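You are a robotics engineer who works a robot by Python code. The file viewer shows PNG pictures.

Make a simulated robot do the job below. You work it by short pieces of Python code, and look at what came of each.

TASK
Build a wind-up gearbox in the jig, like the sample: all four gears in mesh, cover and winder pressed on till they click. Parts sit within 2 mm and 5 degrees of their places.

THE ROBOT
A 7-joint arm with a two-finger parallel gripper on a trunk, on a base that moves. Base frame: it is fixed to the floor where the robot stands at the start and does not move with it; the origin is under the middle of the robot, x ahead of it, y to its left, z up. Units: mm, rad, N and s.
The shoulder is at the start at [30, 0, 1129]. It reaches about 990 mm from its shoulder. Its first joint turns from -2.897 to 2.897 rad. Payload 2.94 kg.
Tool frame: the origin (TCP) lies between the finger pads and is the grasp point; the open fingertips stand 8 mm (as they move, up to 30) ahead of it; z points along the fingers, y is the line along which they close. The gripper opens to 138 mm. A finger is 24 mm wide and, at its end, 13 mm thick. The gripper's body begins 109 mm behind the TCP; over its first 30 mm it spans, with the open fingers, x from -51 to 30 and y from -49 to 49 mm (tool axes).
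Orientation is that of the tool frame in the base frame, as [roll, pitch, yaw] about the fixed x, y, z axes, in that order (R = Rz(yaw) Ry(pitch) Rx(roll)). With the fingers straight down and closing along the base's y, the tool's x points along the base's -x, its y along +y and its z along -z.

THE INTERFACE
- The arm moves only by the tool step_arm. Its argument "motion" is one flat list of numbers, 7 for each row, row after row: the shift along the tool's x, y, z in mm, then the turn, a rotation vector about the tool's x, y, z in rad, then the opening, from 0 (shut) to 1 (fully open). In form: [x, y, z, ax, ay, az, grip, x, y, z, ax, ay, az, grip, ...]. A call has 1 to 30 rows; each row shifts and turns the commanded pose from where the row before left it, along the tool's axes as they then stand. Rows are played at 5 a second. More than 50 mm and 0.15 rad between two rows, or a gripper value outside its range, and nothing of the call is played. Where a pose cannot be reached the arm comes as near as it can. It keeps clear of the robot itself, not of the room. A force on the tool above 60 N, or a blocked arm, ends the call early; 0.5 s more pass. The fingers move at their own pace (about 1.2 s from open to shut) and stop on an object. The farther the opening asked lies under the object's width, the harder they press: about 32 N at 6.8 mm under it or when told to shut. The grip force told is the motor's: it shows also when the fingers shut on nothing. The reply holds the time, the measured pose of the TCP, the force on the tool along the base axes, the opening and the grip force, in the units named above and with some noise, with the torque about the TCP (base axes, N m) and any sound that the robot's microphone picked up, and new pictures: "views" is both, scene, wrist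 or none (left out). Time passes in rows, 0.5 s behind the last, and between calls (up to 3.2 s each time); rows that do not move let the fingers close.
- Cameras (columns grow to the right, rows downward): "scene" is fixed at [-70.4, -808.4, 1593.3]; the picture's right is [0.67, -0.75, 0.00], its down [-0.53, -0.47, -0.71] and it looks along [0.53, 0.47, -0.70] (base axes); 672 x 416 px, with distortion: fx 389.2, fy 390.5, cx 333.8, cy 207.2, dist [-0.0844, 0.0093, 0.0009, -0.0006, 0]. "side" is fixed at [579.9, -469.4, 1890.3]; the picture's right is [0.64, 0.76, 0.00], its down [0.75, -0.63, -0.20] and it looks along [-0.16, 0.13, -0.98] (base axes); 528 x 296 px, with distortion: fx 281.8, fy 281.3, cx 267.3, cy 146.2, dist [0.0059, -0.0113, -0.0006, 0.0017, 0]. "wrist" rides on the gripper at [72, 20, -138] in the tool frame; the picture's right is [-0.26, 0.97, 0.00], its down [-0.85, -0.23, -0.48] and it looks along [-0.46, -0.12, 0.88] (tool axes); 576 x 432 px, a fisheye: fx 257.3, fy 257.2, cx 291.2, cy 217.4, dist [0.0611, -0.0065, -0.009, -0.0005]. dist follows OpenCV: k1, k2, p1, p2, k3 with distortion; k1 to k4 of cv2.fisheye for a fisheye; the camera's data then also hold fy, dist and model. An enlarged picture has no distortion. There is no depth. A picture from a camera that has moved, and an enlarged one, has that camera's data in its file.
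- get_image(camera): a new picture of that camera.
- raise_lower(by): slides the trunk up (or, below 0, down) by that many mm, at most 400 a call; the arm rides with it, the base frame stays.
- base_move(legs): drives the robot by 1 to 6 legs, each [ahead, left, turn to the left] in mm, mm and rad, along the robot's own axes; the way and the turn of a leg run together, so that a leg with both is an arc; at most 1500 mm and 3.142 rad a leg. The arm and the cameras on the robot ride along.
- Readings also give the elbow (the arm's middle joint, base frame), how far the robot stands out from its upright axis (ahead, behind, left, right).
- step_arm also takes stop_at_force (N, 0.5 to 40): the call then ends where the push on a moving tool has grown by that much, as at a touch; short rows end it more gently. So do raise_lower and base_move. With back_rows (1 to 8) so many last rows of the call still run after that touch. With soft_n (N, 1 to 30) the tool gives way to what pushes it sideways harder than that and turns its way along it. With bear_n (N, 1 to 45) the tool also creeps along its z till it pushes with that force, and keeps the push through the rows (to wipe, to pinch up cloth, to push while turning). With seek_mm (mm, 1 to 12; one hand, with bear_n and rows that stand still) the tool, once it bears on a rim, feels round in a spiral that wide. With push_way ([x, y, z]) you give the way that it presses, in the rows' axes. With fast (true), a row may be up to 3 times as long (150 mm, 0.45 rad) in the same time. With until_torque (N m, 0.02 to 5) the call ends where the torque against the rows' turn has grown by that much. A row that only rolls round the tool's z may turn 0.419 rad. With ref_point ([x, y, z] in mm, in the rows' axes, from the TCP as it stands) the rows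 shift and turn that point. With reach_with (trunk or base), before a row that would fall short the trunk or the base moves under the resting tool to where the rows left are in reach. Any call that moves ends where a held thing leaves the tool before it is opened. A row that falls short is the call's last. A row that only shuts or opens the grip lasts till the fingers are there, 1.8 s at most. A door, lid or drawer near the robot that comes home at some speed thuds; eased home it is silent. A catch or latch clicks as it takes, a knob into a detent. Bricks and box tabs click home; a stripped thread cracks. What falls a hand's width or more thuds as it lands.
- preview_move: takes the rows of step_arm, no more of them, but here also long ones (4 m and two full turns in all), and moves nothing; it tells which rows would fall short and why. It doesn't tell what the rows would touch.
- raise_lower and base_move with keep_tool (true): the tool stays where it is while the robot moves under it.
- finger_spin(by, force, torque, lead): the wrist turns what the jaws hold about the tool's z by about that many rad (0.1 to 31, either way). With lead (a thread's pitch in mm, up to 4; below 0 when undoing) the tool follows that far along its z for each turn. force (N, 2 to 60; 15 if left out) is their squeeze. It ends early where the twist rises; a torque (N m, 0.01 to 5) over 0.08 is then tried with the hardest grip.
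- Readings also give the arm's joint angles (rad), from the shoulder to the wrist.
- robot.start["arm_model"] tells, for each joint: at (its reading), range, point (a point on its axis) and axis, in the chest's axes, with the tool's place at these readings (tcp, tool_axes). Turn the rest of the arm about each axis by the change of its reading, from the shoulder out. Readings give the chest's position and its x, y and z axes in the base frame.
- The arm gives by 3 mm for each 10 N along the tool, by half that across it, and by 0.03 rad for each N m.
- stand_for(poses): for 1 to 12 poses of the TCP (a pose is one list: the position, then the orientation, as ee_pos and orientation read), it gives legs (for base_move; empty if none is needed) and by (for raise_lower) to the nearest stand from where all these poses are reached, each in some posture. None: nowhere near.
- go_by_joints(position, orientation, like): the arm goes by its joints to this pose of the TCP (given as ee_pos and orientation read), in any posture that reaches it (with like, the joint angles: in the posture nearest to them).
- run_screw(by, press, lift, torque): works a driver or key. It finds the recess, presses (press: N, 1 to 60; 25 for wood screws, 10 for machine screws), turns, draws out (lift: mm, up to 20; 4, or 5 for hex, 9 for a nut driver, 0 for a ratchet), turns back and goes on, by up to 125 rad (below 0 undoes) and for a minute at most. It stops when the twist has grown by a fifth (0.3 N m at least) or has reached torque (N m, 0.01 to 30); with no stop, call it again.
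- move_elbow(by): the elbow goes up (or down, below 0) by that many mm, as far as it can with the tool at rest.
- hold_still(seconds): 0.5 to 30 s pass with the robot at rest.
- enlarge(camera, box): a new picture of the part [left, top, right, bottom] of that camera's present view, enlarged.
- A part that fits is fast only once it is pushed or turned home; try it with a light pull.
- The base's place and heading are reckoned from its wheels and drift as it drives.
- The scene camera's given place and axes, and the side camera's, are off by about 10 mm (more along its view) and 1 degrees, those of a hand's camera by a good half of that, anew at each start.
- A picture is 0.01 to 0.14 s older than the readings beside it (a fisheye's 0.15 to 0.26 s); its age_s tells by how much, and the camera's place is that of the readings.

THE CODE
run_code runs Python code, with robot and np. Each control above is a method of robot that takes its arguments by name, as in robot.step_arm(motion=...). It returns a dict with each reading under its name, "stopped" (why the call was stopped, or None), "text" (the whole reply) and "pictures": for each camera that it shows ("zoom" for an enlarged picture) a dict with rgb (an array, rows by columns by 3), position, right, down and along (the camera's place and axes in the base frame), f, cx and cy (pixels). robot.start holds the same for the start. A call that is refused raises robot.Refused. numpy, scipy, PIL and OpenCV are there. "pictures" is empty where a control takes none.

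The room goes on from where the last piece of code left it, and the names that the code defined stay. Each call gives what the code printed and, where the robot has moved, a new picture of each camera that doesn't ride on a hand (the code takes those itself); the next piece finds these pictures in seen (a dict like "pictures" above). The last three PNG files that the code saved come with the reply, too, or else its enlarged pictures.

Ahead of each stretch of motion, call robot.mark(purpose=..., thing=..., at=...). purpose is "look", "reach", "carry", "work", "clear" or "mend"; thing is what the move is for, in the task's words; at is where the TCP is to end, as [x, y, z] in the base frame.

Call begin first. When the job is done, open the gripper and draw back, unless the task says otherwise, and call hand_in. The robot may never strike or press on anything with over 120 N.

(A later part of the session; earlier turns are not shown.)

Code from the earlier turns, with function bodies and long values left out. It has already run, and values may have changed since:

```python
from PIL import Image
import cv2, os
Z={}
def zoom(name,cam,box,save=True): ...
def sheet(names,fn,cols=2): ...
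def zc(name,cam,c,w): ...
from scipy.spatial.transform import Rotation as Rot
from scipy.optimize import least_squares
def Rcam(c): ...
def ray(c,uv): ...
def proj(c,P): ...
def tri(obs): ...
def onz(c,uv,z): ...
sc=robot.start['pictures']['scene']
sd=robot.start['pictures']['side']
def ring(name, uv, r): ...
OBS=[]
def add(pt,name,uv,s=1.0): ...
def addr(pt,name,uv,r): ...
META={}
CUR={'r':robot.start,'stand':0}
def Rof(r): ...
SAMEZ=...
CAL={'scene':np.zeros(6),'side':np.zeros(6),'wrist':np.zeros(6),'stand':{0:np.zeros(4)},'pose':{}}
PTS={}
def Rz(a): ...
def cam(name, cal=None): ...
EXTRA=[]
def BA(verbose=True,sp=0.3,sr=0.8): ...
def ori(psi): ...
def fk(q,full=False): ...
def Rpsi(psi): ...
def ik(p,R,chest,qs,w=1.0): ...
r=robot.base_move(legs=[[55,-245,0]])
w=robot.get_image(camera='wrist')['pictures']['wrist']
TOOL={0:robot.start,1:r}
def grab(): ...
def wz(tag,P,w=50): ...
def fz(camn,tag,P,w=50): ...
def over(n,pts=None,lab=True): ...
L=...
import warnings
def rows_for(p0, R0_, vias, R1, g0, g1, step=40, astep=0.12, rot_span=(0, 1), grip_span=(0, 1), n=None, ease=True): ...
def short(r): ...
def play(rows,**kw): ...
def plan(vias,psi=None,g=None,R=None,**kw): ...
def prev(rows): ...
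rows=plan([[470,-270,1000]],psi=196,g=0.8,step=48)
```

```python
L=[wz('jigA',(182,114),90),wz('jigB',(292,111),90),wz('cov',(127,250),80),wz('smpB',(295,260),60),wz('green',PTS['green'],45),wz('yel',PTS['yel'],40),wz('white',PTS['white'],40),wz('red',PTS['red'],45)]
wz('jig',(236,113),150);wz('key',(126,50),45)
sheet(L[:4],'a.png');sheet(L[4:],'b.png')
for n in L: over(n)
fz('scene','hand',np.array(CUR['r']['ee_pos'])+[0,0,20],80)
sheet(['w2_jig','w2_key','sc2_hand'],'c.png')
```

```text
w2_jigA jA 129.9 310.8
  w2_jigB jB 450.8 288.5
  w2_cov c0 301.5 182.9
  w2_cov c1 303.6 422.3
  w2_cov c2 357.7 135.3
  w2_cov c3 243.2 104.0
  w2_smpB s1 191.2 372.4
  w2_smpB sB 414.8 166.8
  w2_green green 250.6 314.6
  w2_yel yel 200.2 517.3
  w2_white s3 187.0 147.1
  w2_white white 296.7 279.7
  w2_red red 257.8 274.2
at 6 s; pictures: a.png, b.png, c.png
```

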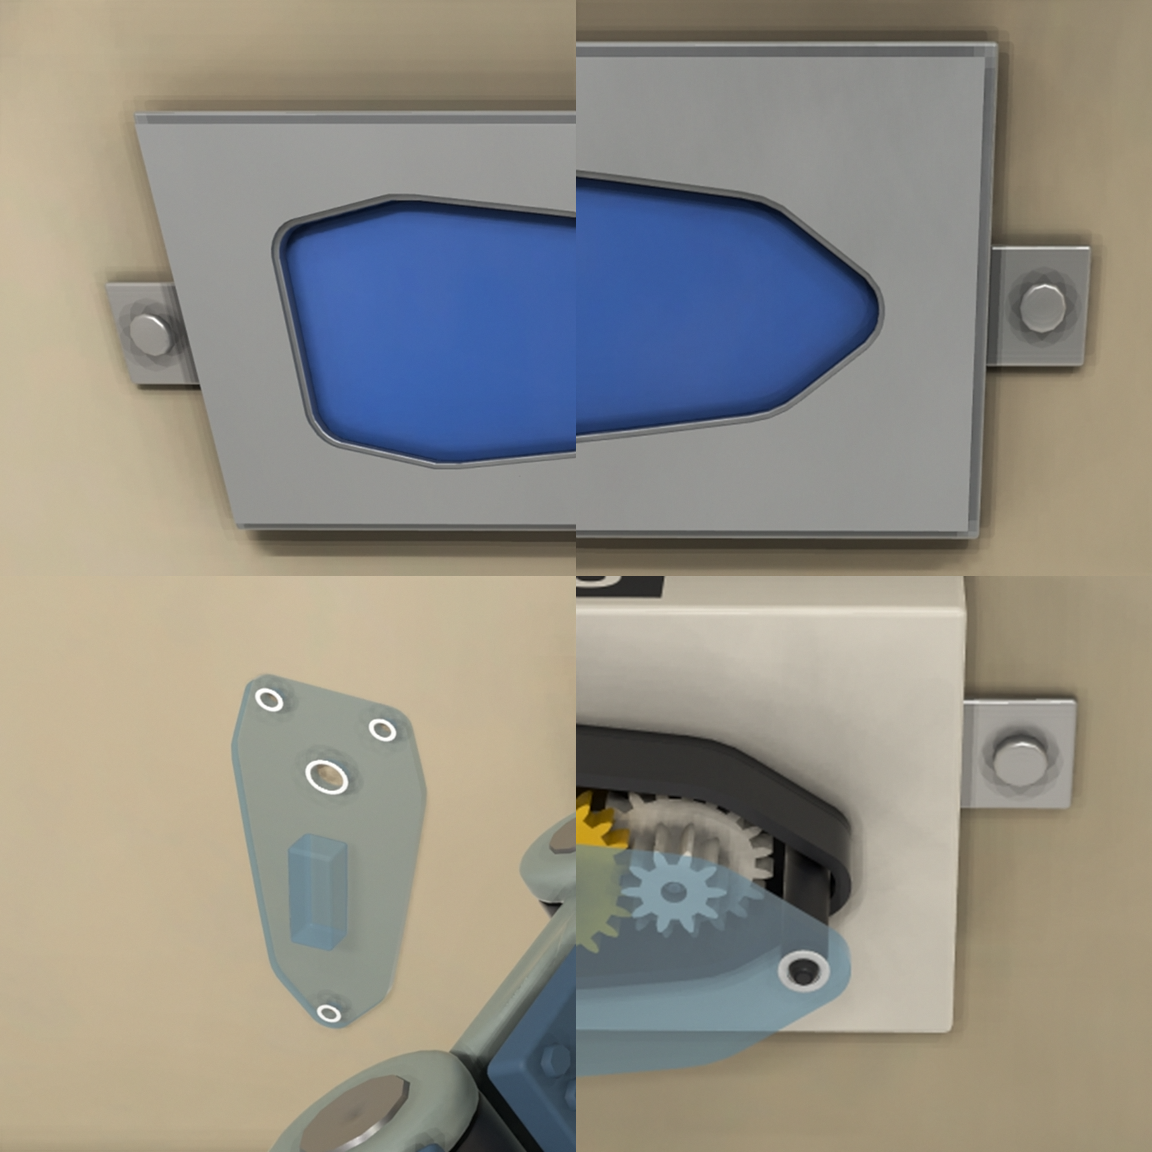

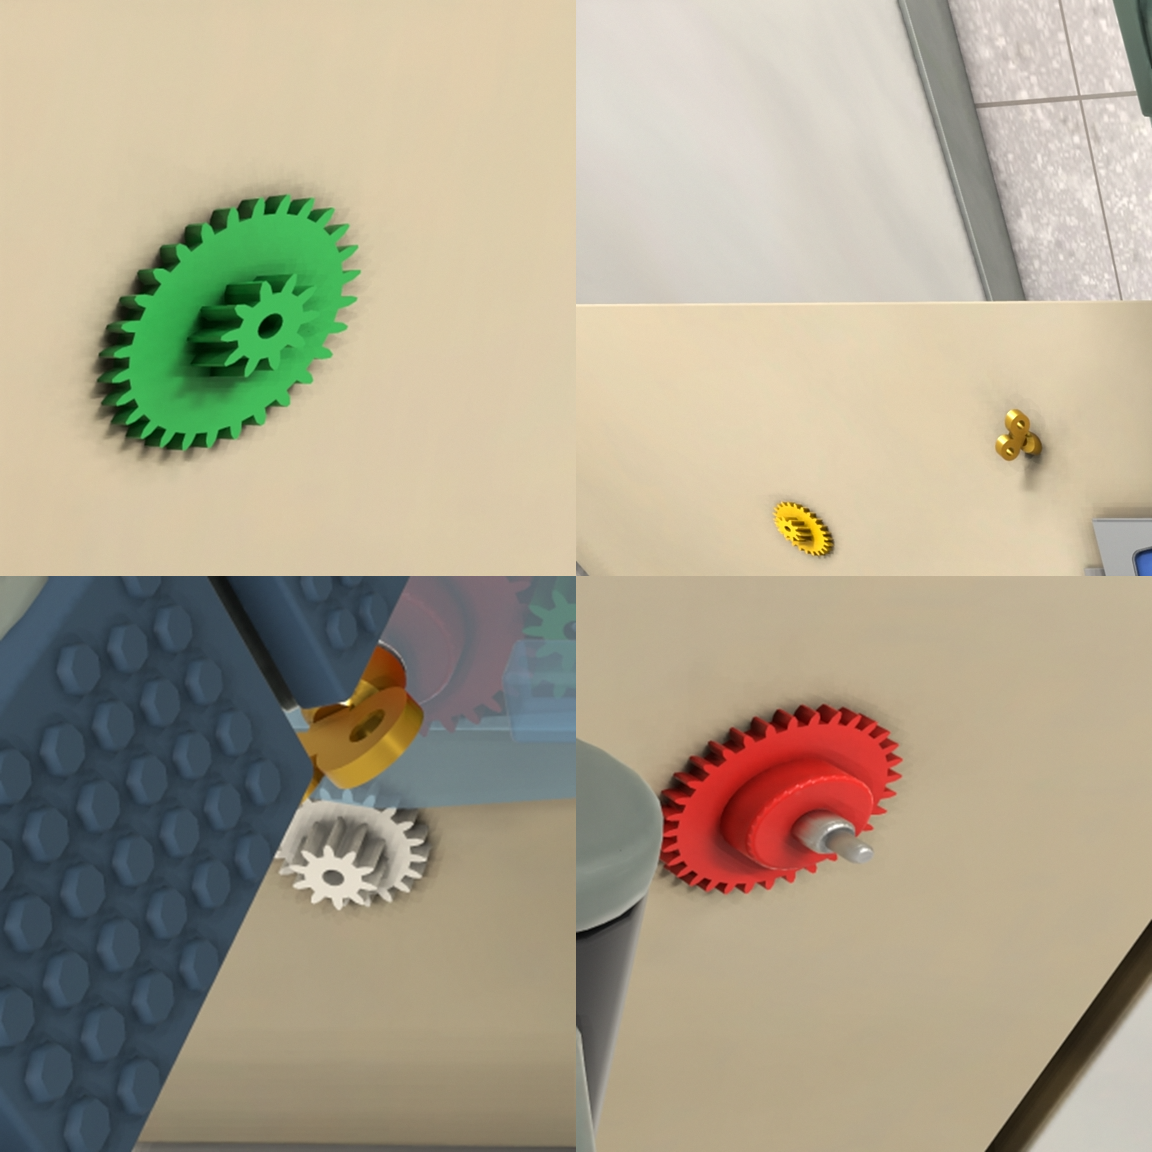

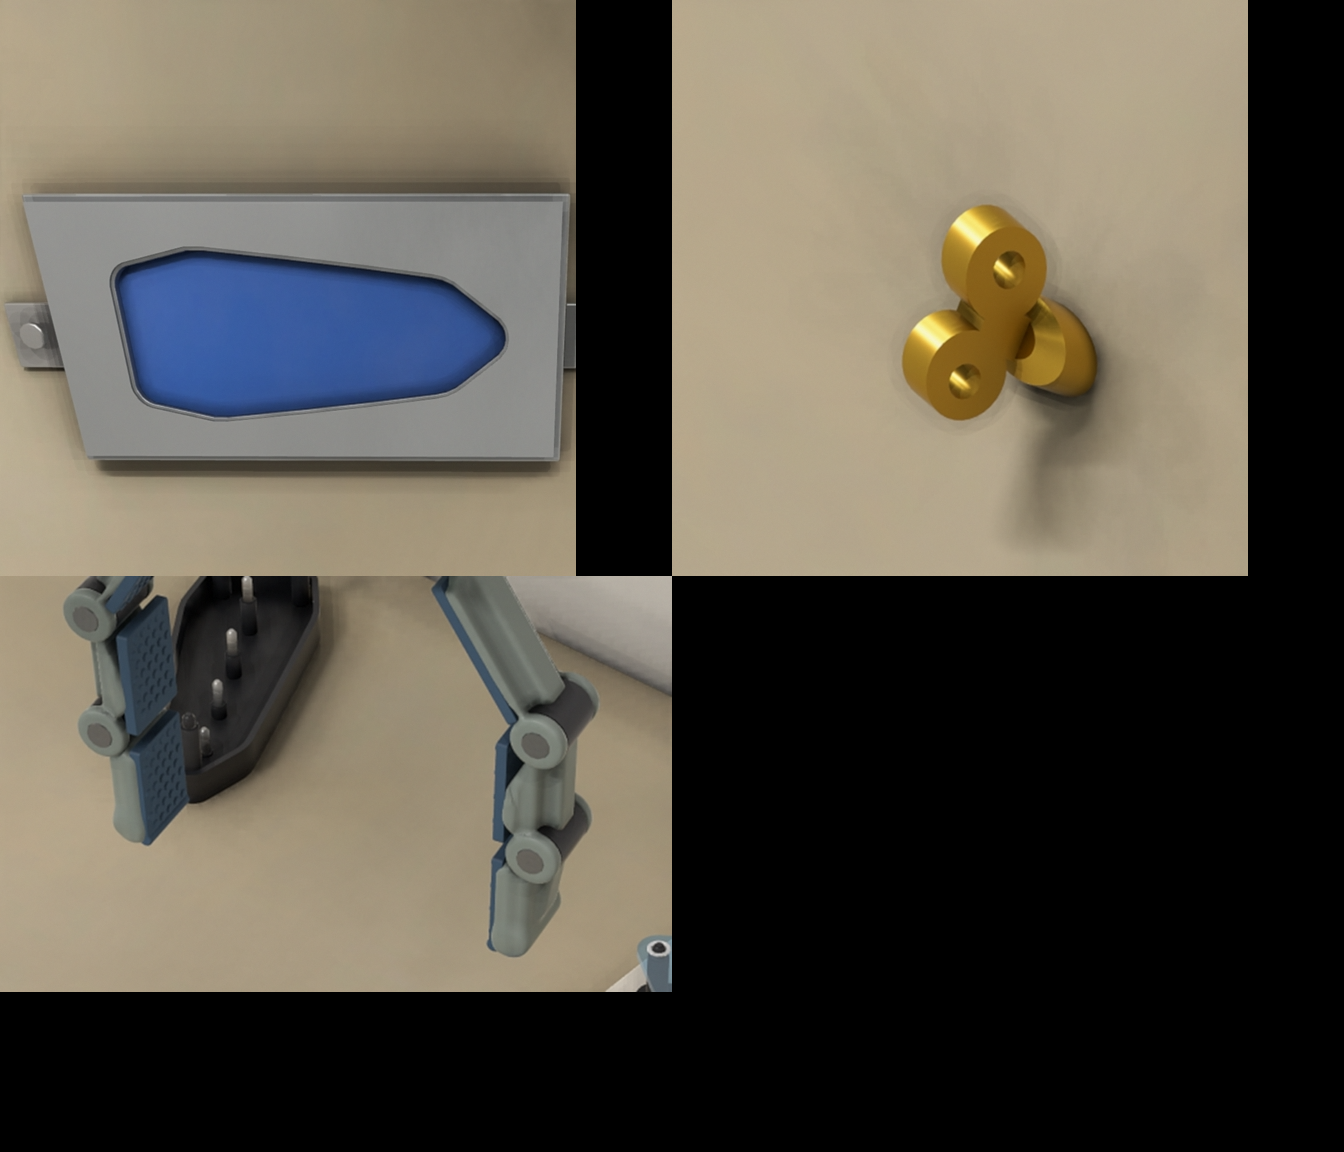

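```python
add('jA','w2_jigA',(149,334.5));add('jB','w2_jigB',(466.5,308));add('sB','w2_smpB',(444,187));addr('s1','w2_smpB',(228,394),31)
addr('c3','w2_cov',(269,123),19);addr('c2','w2_cov',(382,154),18);addr('c0','w2_cov',(327,201),28);addr('c1','w2_cov',(329,437),17)
add('green','w2_green',(270,325.5));add('white','w2_white',(333.5,301.5));add('yel','w2_yel',(211.5,528.5),0.7);add('red','w2_red',(289,278),3)
add('pnB','w2_jigB',(409,57),1.5);add('pfB','w2_jigB',(393,530),1.5);add('pfA','w2_jigA',(237,524),1.5)
add('pnB','sc_jig',(70,134),1.5);add('pfB','sc_jig',(224,8),1.5);add('pfA','sc_jig',(599,244),1.5);add('pnA','sc_jig',(448,390),1.5)
add('pnA','w0_jigA',(170,196),1.5);add('pfA','w0_jigA',(273,459),1.5);add('pnB','w0_jigB',(329,159),1.5);add('pfB','w0_jigB',(386,443),1.5);add('pnA','w1_jA',(386,284),1.5)
SAMEZ.append(['pnA','pnB','pfA','pfB'])
BA()
def ortho(n,z,x0,x1,y0,y1,s=5,R=None,o=None):
    # plan view at height z: picture right = +x, up = +y (or in the frame o,R)
    xs=np.arange(x0,x1,1/s); ys=np.arange(y1,y0,-1/s); X,Y=np.meshgrid(xs,ys)
    P=np.stack([X.ravel(),Y.ravel(),np.full(X.size,float(z))],1)
    if R is not None: P=P@R.T+o
    uv=proj(cam(n),P).astype(np.float32)
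    return cv2.remap(Z[n]['rgb'],uv[:,0].reshape(X.shape),uv[:,1].reshape(X.shape),cv2.INTER_CUBIC)
```

```text
cost 49.156239775954674 n 271
scene [ -9.38  -5.09   0.79 -20.53  -7.51  -7.69] +- [3.58 3.89 4.54 1.2  1.93 1.91]
side [ -1.93  -1.95 -22.49   2.08  -8.8    8.82] +- [3.93 3.77 4.94 2.1  2.   2.5 ]
wrist [ 1.49 -3.86  1.03 -4.31  7.26  5.92] +- [3.1  3.36 4.74 1.06 1.63 2.9 ]
stand 1 [-4.1   0.32 -0.32  3.93] [1.17 0.93 0.43 2.58]
pose 0 [-0.    0.   -0.11  0.43  0.44  0.01]
pose 1 [ 0.09  0.03  0.54  0.26 -0.67  3.85]
pose 2 [-0.08 -0.04 -0.35 -0.84  0.06 -4.18]
c0 [ 609.69 -555.97  809.65] [4.08 3.79 5.02]
c1 [ 712.91 -589.1   809.76] [4.3  4.   5.02]
c2 [ 591.44 -532.12  809.64] [4.01 3.73 5.02]
c3 [ 580.94 -564.73  809.63] [4.04 3.76 5.02]
green [385.9    5.05 818.26] [3.08 2.89 5.02]
h1 [634.3  -31.85 842.76] [3.63 3.45 5.1 ]
h2 [737.85  53.4  842.76] [3.81 3.63 5.1 ]
h3 [756.26  24.62 842.75] [3.86 3.67 5.1 ]
hg [699.43   9.23 830.23] [3.78 3.55 5.13]
hr [726.19  26.02 834.84] [3.83 3.6  5.13]
hw [653.46 -19.17 819.87] [3.72 3.49 5.15]
hy [674.74  -6.54 825.45] [3.74 3.51 5.14]
jA [ 420.61 -461.03  811.26] [3.66 3.39 5.02]
jB [ 418.62 -235.12  811.15] [3.37 3.11 5.02]
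pfA [ 466.3  -445.35  820.35] [3.72 3.44 5.02]
pfB [ 464.18 -249.89  820.38] [3.47 3.2  5.02]
pnA [ 375.13 -445.59  820.25] [3.58 3.31 5.02]
pnB [ 373.17 -250.96  820.22] [3.32 3.07 5.02]
red [595.84 114.79 832.  ] [3.45 3.36 5.11]
s1 [ 620.16 -276.68  869.18] [3.72 3.47 4.97]
s2 [ 604.24 -409.86  869.11] [3.84 3.59 4.97]
s3 [ 638.54 -409.53  869.16] [3.9  3.65 4.97]
sA [ 621.6  -454.39  810.95] [4.   3.68 5.02]
sB [ 619.95 -238.35  810.96] [3.73 3.44 5.02]
t1 [ 254.89 -922.84  803.96] [4.26 4.04 5.11]
t2 [243.81 224.57 804.57] [2.85 2.82 5.13]
t3 [807.28 230.63 804.56] [3.94 3.82 5.14]
t4 [ 818.54 -918.67  804.58] [5.28 4.7  5.13]
white [ 718.08 -420.41  818.36] [4.11 3.8  5.01]
yel [ 381.86 -698.29  818.13] [3.97 3.69 5.02]
at 6 s; pictures: none, as the robot has not moved
```

```python
print(CUR['r']['text'])
for i in range(3):
    g=robot.get_image(camera='wrist'); c=g['pictures']['wrist']; print(list(g.keys()),c['position'],np.round(c['right'],4).tolist())
for i in range(3):
    h=robot.hold_still(seconds=0.5); print(h['time'],h['ee_pos'],h['orientation'],h['joint angles'],h['robot x, y, heading'],h['chest position'],h['chest axes'][0])
    c=robot.get_image(camera='wrist')['pictures']['wrist']; print('   ',c['position'],np.round(c['right'],4).tolist())
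o1=ortho('w2_jig',820.3,370,470,-450,-245,5)
o2=ortho('sc_jig',820.3,370,470,-450,-245,5)
o3=ortho('sd_jig',820.3,370,470,-450,-245,5)
Image.fromarray(np.hstack([o1,o2,o3])).save('a.png')
```

```text
time: 5.5
ee_pos: [473.5, -272.2, 999.0]
orientation: [3.14, -0.004, -2.865]
wrist_force: [-0.2, 0.1, 0.4]
moment: [0.02, 0.05, -0.01]
gripper_width: 109.8
finger_force: 0.1
joint angles: [-0.408, 0.229, -0.553, 2.089, 0.155, 0.869, -0.504]
elbow: [189.1, -213.1, 1473.3]
joints allow a turn about the tool's z of: [4.363, -2.618]
trunk travel left (down, up): [-349.0, 105.0]
robot x, y, heading: [52.7, -240.0, 0.007]
stands out: [472.0, 283.0, 283.0, 283.0]
chest position: [53.7, -240.3, 1128.6]
chest axes: [[1.0, 0.0072, -0.0002], [-0.0072, 1.0, -0.0001], [0.0002, 0.0001, 1.0]]
['stopped', 'text', 'taken', 'pictures'] [ 397.9 -272.9 1139.1] [-0.0121, 0.9999, -0.0013]
['stopped', 'text', 'taken', 'pictures'] [ 397.9 -272.9 1139.1] [-0.0121, 0.9999, -0.0013]
['stopped', 'text', 'taken', 'pictures'] [ 397.9 -272.9 1139.1] [-0.0121, 0.9999, -0.0013]
6.0 [473.1, -272.7, 999.3] [3.138, -0.001, -2.867] [-0.407, 0.225, -0.553, 2.093, 0.157, 0.866, -0.508] [52.7, -240.0, 0.007] [53.5, -240.4, 1128.6] [1.0, 0.0072, 0.0]
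    [ 396.  -274.8 1139.1] [-0.0104, 0.9999, 0.0023]
6.5 [473.2, -272.7, 999.3] [3.138, -0.001, -2.867] [-0.407, 0.225, -0.553, 2.093, 0.157, 0.866, -0.508] [52.7, -240.0, 0.007] [53.5, -240.4, 1128.6] [1.0, 0.0072, 0.0]
    [ 396.  -274.8 1139.1] [-0.0104, 0.9999, 0.0023]
7.0 [473.2, -272.7, 999.3] [3.138, -0.001, -2.867] [-0.407, 0.225, -0.553, 2.093, 0.157, 0.866, -0.508] [52.7, -240.0, 0.007] [53.5, -240.4, 1128.6] [1.0, 0.0072, 0.0]
    [ 396.1 -274.8 1139.1] [-0.0104, 0.9999, 0.0023]
at 7 s; pictures: scene, side, a.png
```

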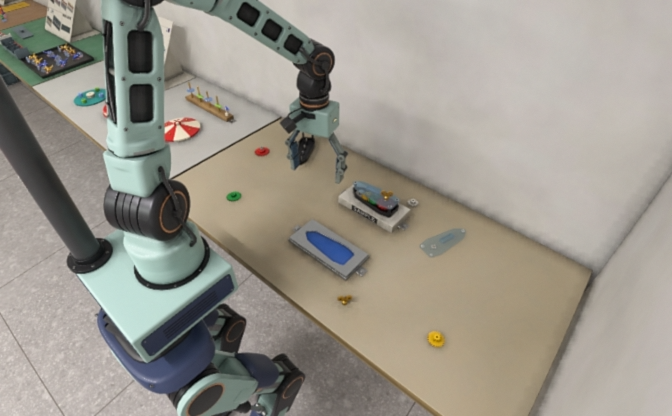

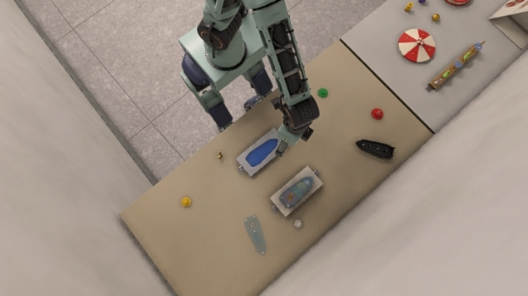

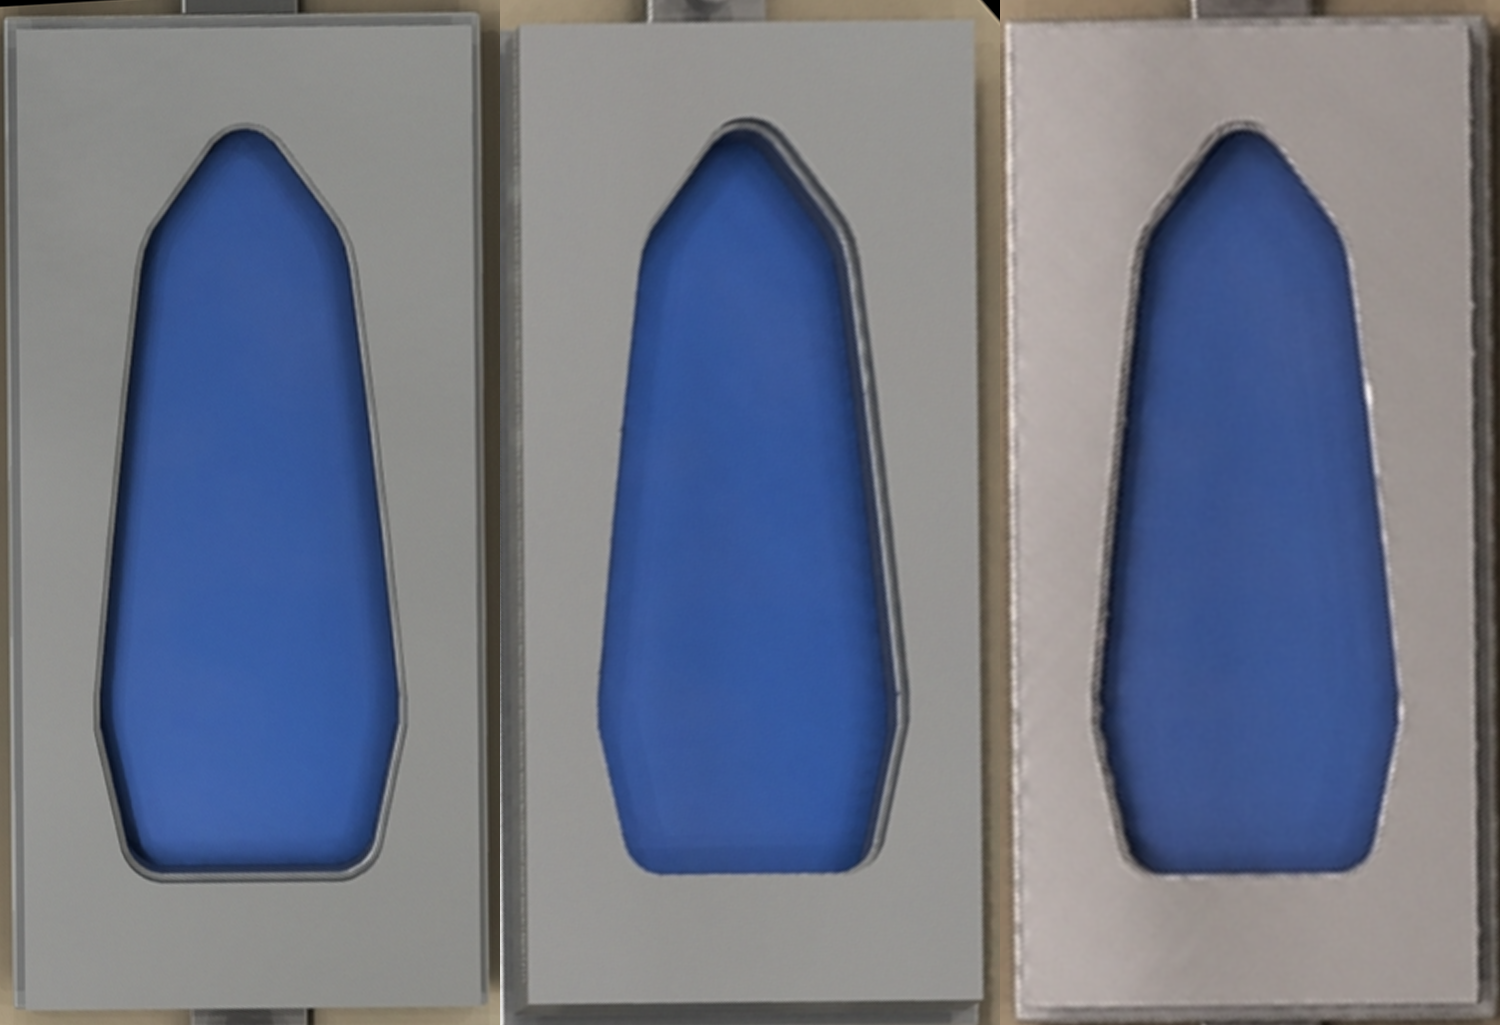

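```python
CUR['r']=h; CUR['pose']=3; grab()
for k in ['w0_jig','w1_full','w2_full','w3_full']:
    c=Z[k]; t=TOOL[META[k][2]]; R=Rof(t)
    print(k,R.T@(c['position']-np.array(t['ee_pos'])),np.round(Rcam(c)@R,4).ravel().tolist(),c['age_s'])
wz('jigA',(182,114),90);wz('jigB',(292,111),90)
for k in ['w2_jigB','w3_jigB']: print({a:b for a,b in Z[k].items() if a in('f','cx','cy')})
a=cv2.cvtColor(Z['w2_jigB']['rgb'],cv2.COLOR_RGB2GRAY).astype(np.float32);b=cv2.cvtColor(Z['w3_jigB']['rgb'],cv2.COLOR_RGB2GRAY).astype(np.float32)
wm=np.eye(2,3,dtype=np.float32); print(cv2.findTransformECC(a,b,wm,cv2.MOTION_EUCLIDEAN)[1].tolist())
print(proj(cam('w2_jigB'),PTS['jB']),proj(cam('w3_jigB'),PTS['jB']))
for t in [TOOL[0],TOOL[1],TOOL[2],TOOL[3]]:
    p,R=fk(np.array(t['joint angles'])); C=np.array(t['chest axes']).T
    print(C@p+np.array(t['chest position'])-np.array(t['ee_pos']),1000*Rot.from_matrix(C@R@Rof(t).T).as_rotvec())
```

```text
w0_jig [  72.78   18.21 -139.4 ] [-0.2599, 0.9656, -0.0015, -0.8487, -0.229, -0.4767, -0.4607, -0.1225, 0.8791] 0.186
w1_full [  74.72   17.61 -138.46] [-0.2635, 0.9647, -0.0018, -0.849, -0.2328, -0.4742, -0.4579, -0.1234, 0.8804] 0.192
w2_full [  73.48   20.19 -139.78] [-0.2614, 0.9652, 0.0018, -0.8502, -0.2294, -0.474, -0.4571, -0.1253, 0.8806] 0.188
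w3_full [  74.92   19.39 -139.66] [-0.2611, 0.9653, 0.0009, -0.849, -0.2293, -0.476, -0.4592, -0.1251, 0.8794] 0.183
{'f': 1385.1, 'cx': 282.8, 'cy': 911.6}
{'f': 1385.1, 'cx': 282.8, 'cy': 911.6}
[[0.9999814033508301, -0.00609710393473506, -8.159603118896484], [0.00609710393473506, 0.9999814033508301, -17.790454864501953]]
[[467.62 307.92]] [[468.84 309.09]]
[-0.41 -1.16  0.57] [ 1.14 -0.33  0.15]
[-2.1  -1.22  0.24] [ 2.08  3.58 -0.88]
[-2.05 -0.27 -0.34] [-1.06  2.28  0.05]
[-2.49  0.29 -0.33] [-0.77  1.43  3.28]
at 7 s; pictures: 094_zoom.png, 095_zoom.png
```

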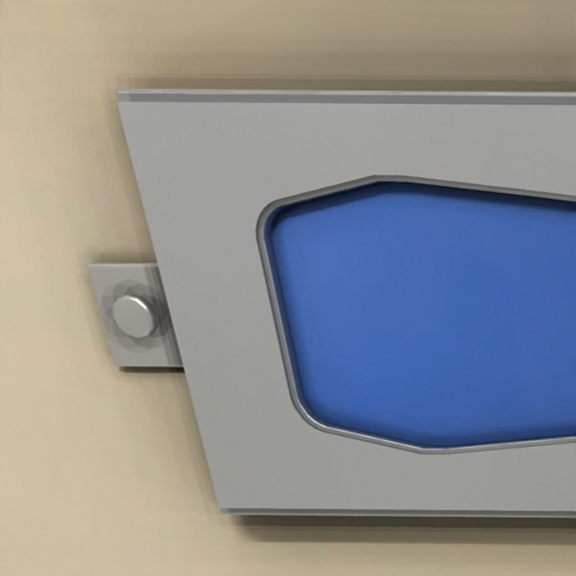

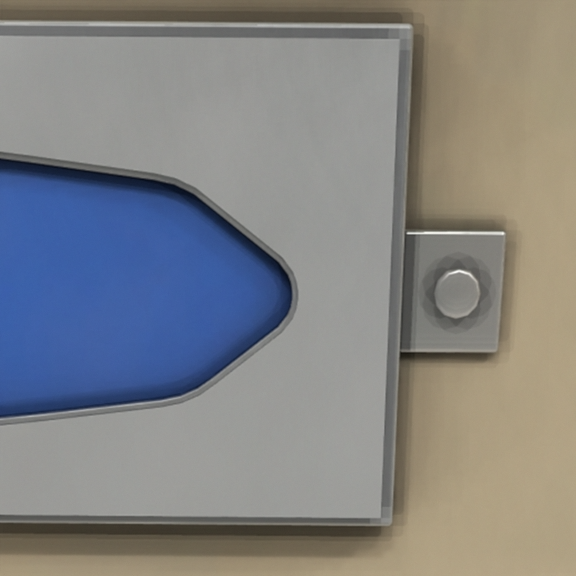

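```python
import time
# nominal mount from the description and the pictures' data
_Rs=[Rcam(Z[k])@Rof(TOOL[META[k][2]]) for k in ['w0_jig','w1_full','w2_full','w3_full']]
U,_,V=np.linalg.svd(np.mean(_Rs,0)); MR=U@V; MP=np.array([72,20,-138.])
LOOSE={1,2}
def toolpose(k,cal=None):
    cal=cal or CAL
    t=TOOL[k]; p=np.array(t['ee_pos'],float); R=Rof(t)
    e=cal['pose'].get(k)
    if e is not None: p=p+e[:3]; R=Rot.from_rotvec(e[3:]/1000).as_matrix()@R
    if k==0:
        s=cal['stand'][1]; Q=Rz(s[3]/1000); p=Q@p+s[:3]; R=Q@R
    return p,R
def mount(cal=None):
    d=(cal or CAL)['wrist']; return MP+d[:3],Rot.from_rotvec(d[3:]/1000).as_matrix()@MR
def cam(name,cal=None):
    cal=cal or CAL
    c=dict(Z[name]); m=META[name]
    if m[0]=='wrist':
        p,R=toolpose(m[2],cal); mp,mr=mount(cal); p=p+R@mp; R=mr@R.T
    else:
        R=Rcam(c); U,_,V=np.linalg.svd(R); R=U@V; d=cal[m[0]]
        p=np.array(c['position'],float)+R.T@d[:3]; R=Rot.from_rotvec(d[3:]/1000).as_matrix()@R
    c['position']=p;c['right'],c['down'],c['along']=R
    return c
def camt(name):
    # wrist camera in the tool frame
    c=dict(Z[name]); mp,mr=mount(); c['position']=mp;c['right'],c['down'],c['along']=mr; return c
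def BA(verbose=True,sp=0.6,sr=2.0,show=None):
    pts=sorted({o[0] for o in OBS})
    for p in pts:
        if p not in PTS:
            ob=[(cam(o[1]),o[2]) for o in OBS if o[0]==p]
            PTS[p]=tri(ob)[0] if len({META[o[1]] for o in OBS if o[0]==p})>1 else onz(*ob[0],820)
    names=sorted({o[1] for o in OBS})
    poses=sorted({META[n][2] for n in names if META[n][0]=='wrist'})
    x0=np.concatenate([CAL['scene'],CAL['side'],CAL['wrist'],CAL['stand'][1]]+[CAL['pose'].get(s,np.zeros(6)) for s in poses]+[PTS[p] for p in pts])
    ip=22+6*len(poses); pi={p:k for k,p in enumerate(pts)}
    # observations as normalised rays, grouped by camera pose
    G={}
    for o in OBS:
        c=Z[o[1]]; _,d=ray(dict(c,position=np.zeros(3),right=np.array([1.,0,0]),down=np.array([0,1.,0]),along=np.array([0,0,1.])),o[2])
        m=META[o[1]]; key=m[0] if m[0]!='wrist' else m[2]
        G.setdefault(key,[o[1],[],[],[],[]]); g=G[key]; g[1].append(pi[o[0]]); g[2].append(d[:2]/d[2]); g[3].append(c['f']/o[3]); g[4].append(o)
    for g in G.values(): g[1]=np.array(g[1]); g[2]=np.array(g[2]); g[3]=np.array(g[3])[:,None]
    def un(x):
        cal={'scene':x[:6],'side':x[6:12],'wrist':x[12:18],'stand':{0:np.zeros(4),1:x[18:22]},'pose':{s:x[22+6*i:28+6*i] for i,s in enumerate(poses)}}
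        X=x[ip:].reshape(-1,3)
        return cal,dict(zip(pts,X)),X
    cache={}
    def res(x,det=False):
        cal,P,X=un(x); r=[]; D=[]
        for key,g in G.items():
            hk=(key,cal[key].tobytes()) if isinstance(key,str) else (key,cal['wrist'].tobytes(),cal['pose'][key].tobytes(),cal['stand'][1].tobytes())
            if hk not in cache:
                c=cam(g[0],cal); cache[hk]=(c['position'],Rcam(c))
            p,R=cache[hk]; q=(X[g[1]]-p)@R.T
            e=(q[:,:2]/q[:,2:]-g[2])*g[3]; r.append(e.ravel())
            if det: D+=[(o[0],o[1],ee*o[3],o[3]) for o,ee in zip(g[4],e)]
        if det: return D
        for k in ['scene','side']: r.append(cal[k]/np.array([7,7,14,12,12,12]))
        r.append(cal['wrist']/np.array([4,4,5,7,7,7])); r.append(cal['stand'][1]/np.array([15,15,0.5,20]))
        for s in poses: r.append(cal['pose'][s]/np.array([sp]*3+[sr]*3)/(8 if s in LOOSE else 1))
        for g in SAMEZ:
            g=[p for p in g if p in P]
            if len(g)>1:
                z=np.array([P[p][2] for p in g]); r.append((z-z.mean())/(0.7 if g[0]=='t1' else 0.1))
        for f in EXTRA: r.append(np.atleast_1d(f(cal,P)))
        return np.concatenate(r)
    s=least_squares(res,x0,loss='soft_l1',f_scale=2,x_scale='jac',max_nfev=25)
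    cal,P,X=un(s.x); cal['pose']={**CAL['pose'],**cal['pose']}; CAL.update(cal); PTS.update(P)
    if verbose:
        sd_=np.sqrt(np.diag(np.linalg.pinv(s.jac.T@s.jac))); cs,Ps,_=un(sd_)
        print('cost',round(s.cost,1),'n',len(s.fun)-len(x0))
        for k in ['scene','side','wrist']: print(k,cal[k],'+-',cs[k])
        for k in poses: print('pose',k,cal['pose'][k])
        for p in pts:
            if show is None or p in show: print(p,P[p],Ps[p])
        for p,n,e,sg in res(s.x,True):
            if np.linalg.norm(e)>3*sg: print('  big',p,n,e)
def gray(n): return cv2.cvtColor(Z[n]['rgb'],cv2.COLOR_RGB2GRAY).astype(np.float32)
def track(pt,ref,new,rad=7,search=30,P=None,uv0=None):
    # find a landmark in picture new, from its look in picture ref (warped by the level plane through it)
    P=PTS[pt] if P is None else P; cr,cn=cam(ref),cam(new)
    if uv0 is None: uv0=[o[2] for o in OBS if o[0]==pt and o[1]==ref][0]
    Pr=onz(cr,uv0,P[2]); D=np.array([[-1,-1,0],[1,-1,0],[1,1,0],[-1,1,0.]])*rad
    c0=proj(cn,Pr)[0]; qn=proj(cn,Pr+D); h=int(max(8,np.abs(qn-c0).max()*0.7))
    H=cv2.getPerspectiveTransform(proj(cr,Pr+D).astype(np.float32),(qn-c0+h).astype(np.float32))
    T=cv2.warpPerspective(gray(ref),H,(2*h+1,2*h+1),flags=cv2.INTER_CUBIC,borderMode=cv2.BORDER_REPLICATE)
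    ci=np.round(c0).astype(int); S=h+search
    W=cv2.getRectSubPix(gray(new),(2*S+1,2*S+1),(float(ci[0]),float(ci[1])))
    M=cv2.matchTemplate(W,T,cv2.TM_CCOEFF_NORMED); _,mx,_,(x,y)=cv2.minMaxLoc(M)
    dx=dy=0
    if 0<x<M.shape[1]-1 and 0<y<M.shape[0]-1:
        dx=.5*(M[y,x-1]-M[y,x+1])/(M[y,x-1]-2*mx+M[y,x+1]); dy=.5*(M[y-1,x]-M[y+1,x])/(M[y-1,x]-2*mx+M[y+1,x])
    uv=ci+np.array([x+dx,y+dy])-search
    return uv,mx,uv-proj(cn,P)[0]
CAL['pose']={}; CAL['wrist'][:3]=0
t0=time.time(); BA(False); print(time.time()-t0)
wz('cov',(127,250),80);wz('smpB',(295,260),60);wz('green',PTS['green'],45);wz('white',PTS['white'],40);wz('red',PTS['red'],45);wz('jig',(236,113),150);wz('key',(126,50),45)
for o in [o for o in OBS if o[1].startswith('w2_') and o[1]!='w2_yel']:
    n=o[1].replace('w2','w3'); uv,mx,d=track(o[0],o[1],n,search=45); print(o[0],uv,round(mx,3),d)
    if mx>0.9: add(o[0],n,uv,o[3])
BA(show=['hg','t1','pnA','pnB','pfA','pfB','h1','h2','h3'])
sheet(['w3_key','w3_red'],'a.png')
```

```text
0.5411241054534912
jA [132.09 315.95] 0.997 [-4.01 -9.43]
jB [456.69 293.69] 0.978 [-2.17 -1.93]
sB [424.18 172.17] 0.995 [-9.76 -0.59]
s1 [205.71 379.01] 0.996 [-12.22  -2.7 ]
c3 [249.23 110.86] 0.991 [-6.35 -8.64]
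c2 [364.25 141.74] 0.985 [-6.13 -7.67]
c0 [307.67 189.24] 0.983 [-6.8  -7.93]
c1 [310.38 427.71] 0.976 [-8.24 -7.04]
green [251.13 322.14] 0.996 [0.67 7.08]
white [282.95 272.81] 0.978 [-13.57  -6.13]
red [253.77 285.05] 0.994 [-3.61  9.76]
pnB [399.65  39.07] 0.993 [ 1.33 -2.78]
pfB [382.06 516.84] 0.995 [-1.31 -3.31]
pfA [221.4  508.71] 0.994 [-4.29 -7.96]
cost 32.5 n 169
scene [ -5.32  -5.7    8.07 -20.08  -6.9   -7.94] +- [4.36 4.14 6.47 1.16 3.69 3.57]
side [ -2.29   1.68 -15.25   1.5   -7.85   8.78] +- [3.86 3.68 6.64 2.07 2.19 4.94]
wrist [ 0.4  -1.14  2.81 -4.24  5.14  9.18] +- [3.27 3.27 4.52 1.7  2.71 4.69]
pose 0 [-0.   -0.   -0.03  0.73 -0.37  0.02]
pose 1 [ 0.44 -0.6   0.31  1.35  1.95 -1.67]
pose 2 [-2.58 -2.27  0.49 -3.53  1.96 -8.28]
pose 3 [ 0.03  0.02 -0.03 -1.43  0.38  0.48]
h1 [634.   -37.84 844.5 ] [4.17 4.21 5.36]
h2 [736.54  46.6  844.5 ] [4.72 4.74 5.36]
h3 [754.77  18.08 844.5 ] [4.73 4.67 5.36]
hg [698.49   2.86 832.04] [4.5  4.47 5.42]
pfA [ 467.56 -447.61  822.34] [3.39 3.52 5.35]
pfB [ 465.4  -253.72  822.34] [3.39 3.4  5.35]
pnA [ 377.34 -447.87  822.31] [3.33 3.44 5.35]
pnB [ 375.38 -254.79  822.3 ] [3.33 3.33 5.35]
t1 [ 258.22 -921.09  806.44] [4.43 5.48 5.49]
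at 7 s; pictures: a.png
```

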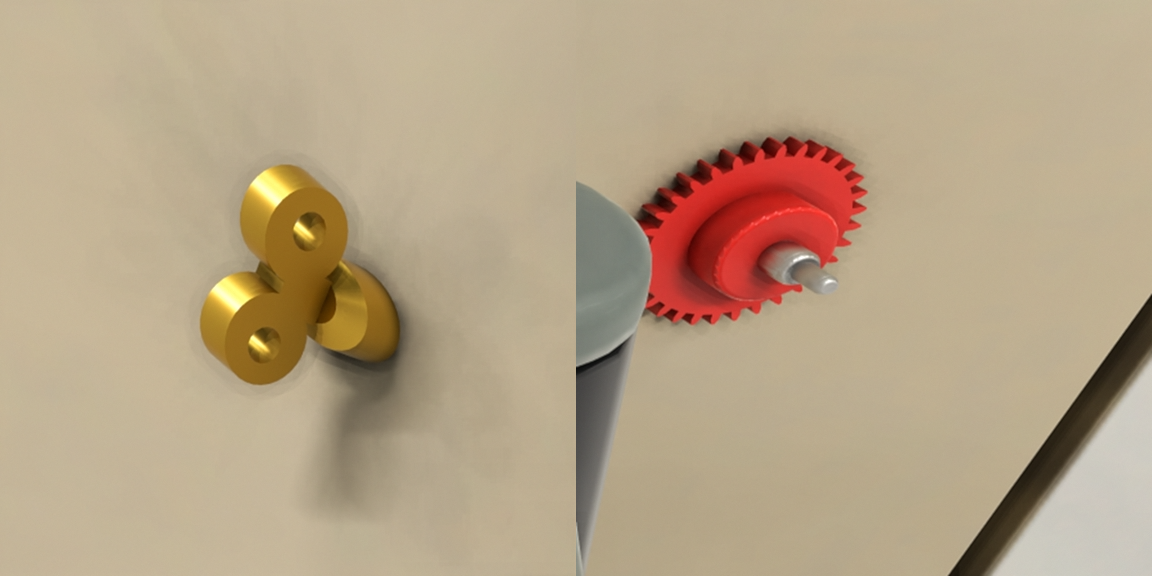

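```python
def still(n,g=None): return [[0,0,0,0,0,0,CUR['g'] if g is None else g] for _ in range(n)]
def go(vias,psi=None,g=None,settle=3,pv=False,kw={},**k):
    rows=plan(vias,psi,g,**k); rows+=still(settle,rows[-1][6])
    if pv: prev(rows)
    return play(rows,**kw)
ax=PTS['h1']-(PTS['h2']+PTS['h3'])/2; psiH=np.degrees(np.arctan2(ax[1],ax[0]))%360; print(psiH)
robot.mark(purpose='reach',thing='housing',at=[PTS['hg'][0],PTS['hg'][1],910])
go([[PTS['hg'][0],PTS['hg'][1],910]],psi=psiH,g=0.56,pv=True,step=45)
grab()
Image.fromarray(Z['w4_full']['rgb']).resize((1152,864)).save('w.png')
```

```text
212.14903913921478
13 rows: every row is in reach
t 9.9 p [694.2   4.3 909.2] psi 212.41 zax [-4.2 -4.6] F [-0.2, -0.1, -0.3] M [0.01, -0.03, 0.03] w 76.6 ff 0.1 q [-0.53  1.04 -0.33  0.97  0.3   1.18 -0.33] stopped None
   > mean force: [0.0, 0.29, -0.12]
   > joints allow a turn about the tool's z of: [3.491, -2.967]
at 10 s; pictures: scene, side, w.png
```

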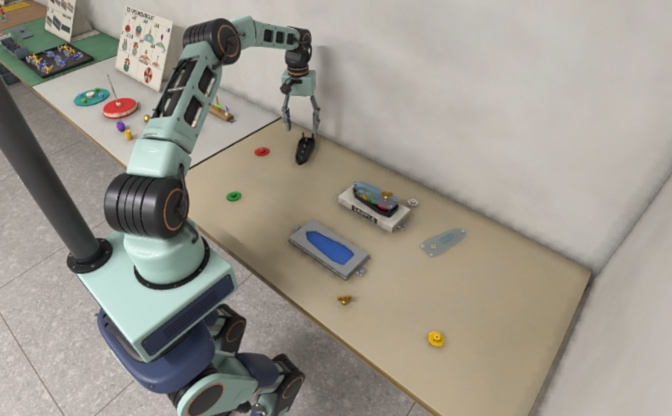

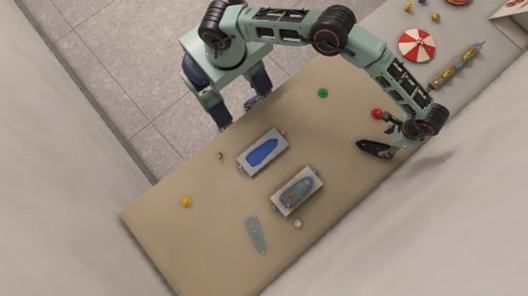

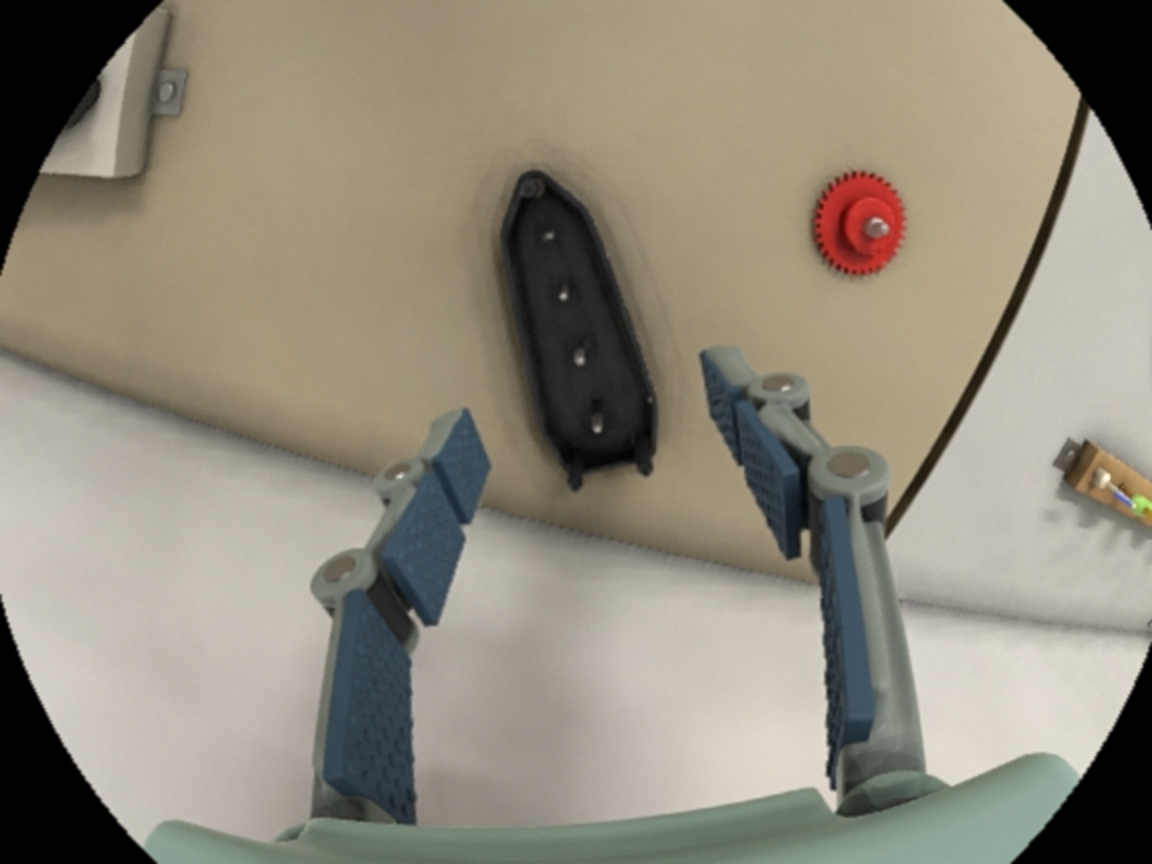

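```python
def gam(im,g=0.55): return (255*(im/255.)**g).astype(np.uint8)
L=[wz('hA',(274,118),80),wz('hB',(298,208),85),wz('red',(432,112),55),wz('sB',(90,50),45)]
sheet([gam(Z[L[0]]['rgb']),gam(Z[L[1]]['rgb']),L[2],L[3]],'a.png')
for n in L: over(n)
L=[wz('fL',(228,235),75),wz('fR',(368,198),75),fz('scene','hand',np.array(CUR['r']['ee_pos'])+[0,0,-10],50),fz('side','hand',np.array(CUR['r']['ee_pos'])+[0,0,-10],55)]
sheet(L,'b.png')
```

```text
w4_hA h1 231.6 152.7
  w4_hA hw 305.8 333.3
  w4_hA hy 349.0 524.7
  w4_hB h2 456.8 491.7
  w4_hB h3 220.3 543.0
  w4_hB hg 238.9 119.9
  w4_hB hr 296.0 341.1
  w4_red red 350.2 334.4
  w4_sB sB 257.0 279.9
at 10 s; pictures: a.png, b.png
```

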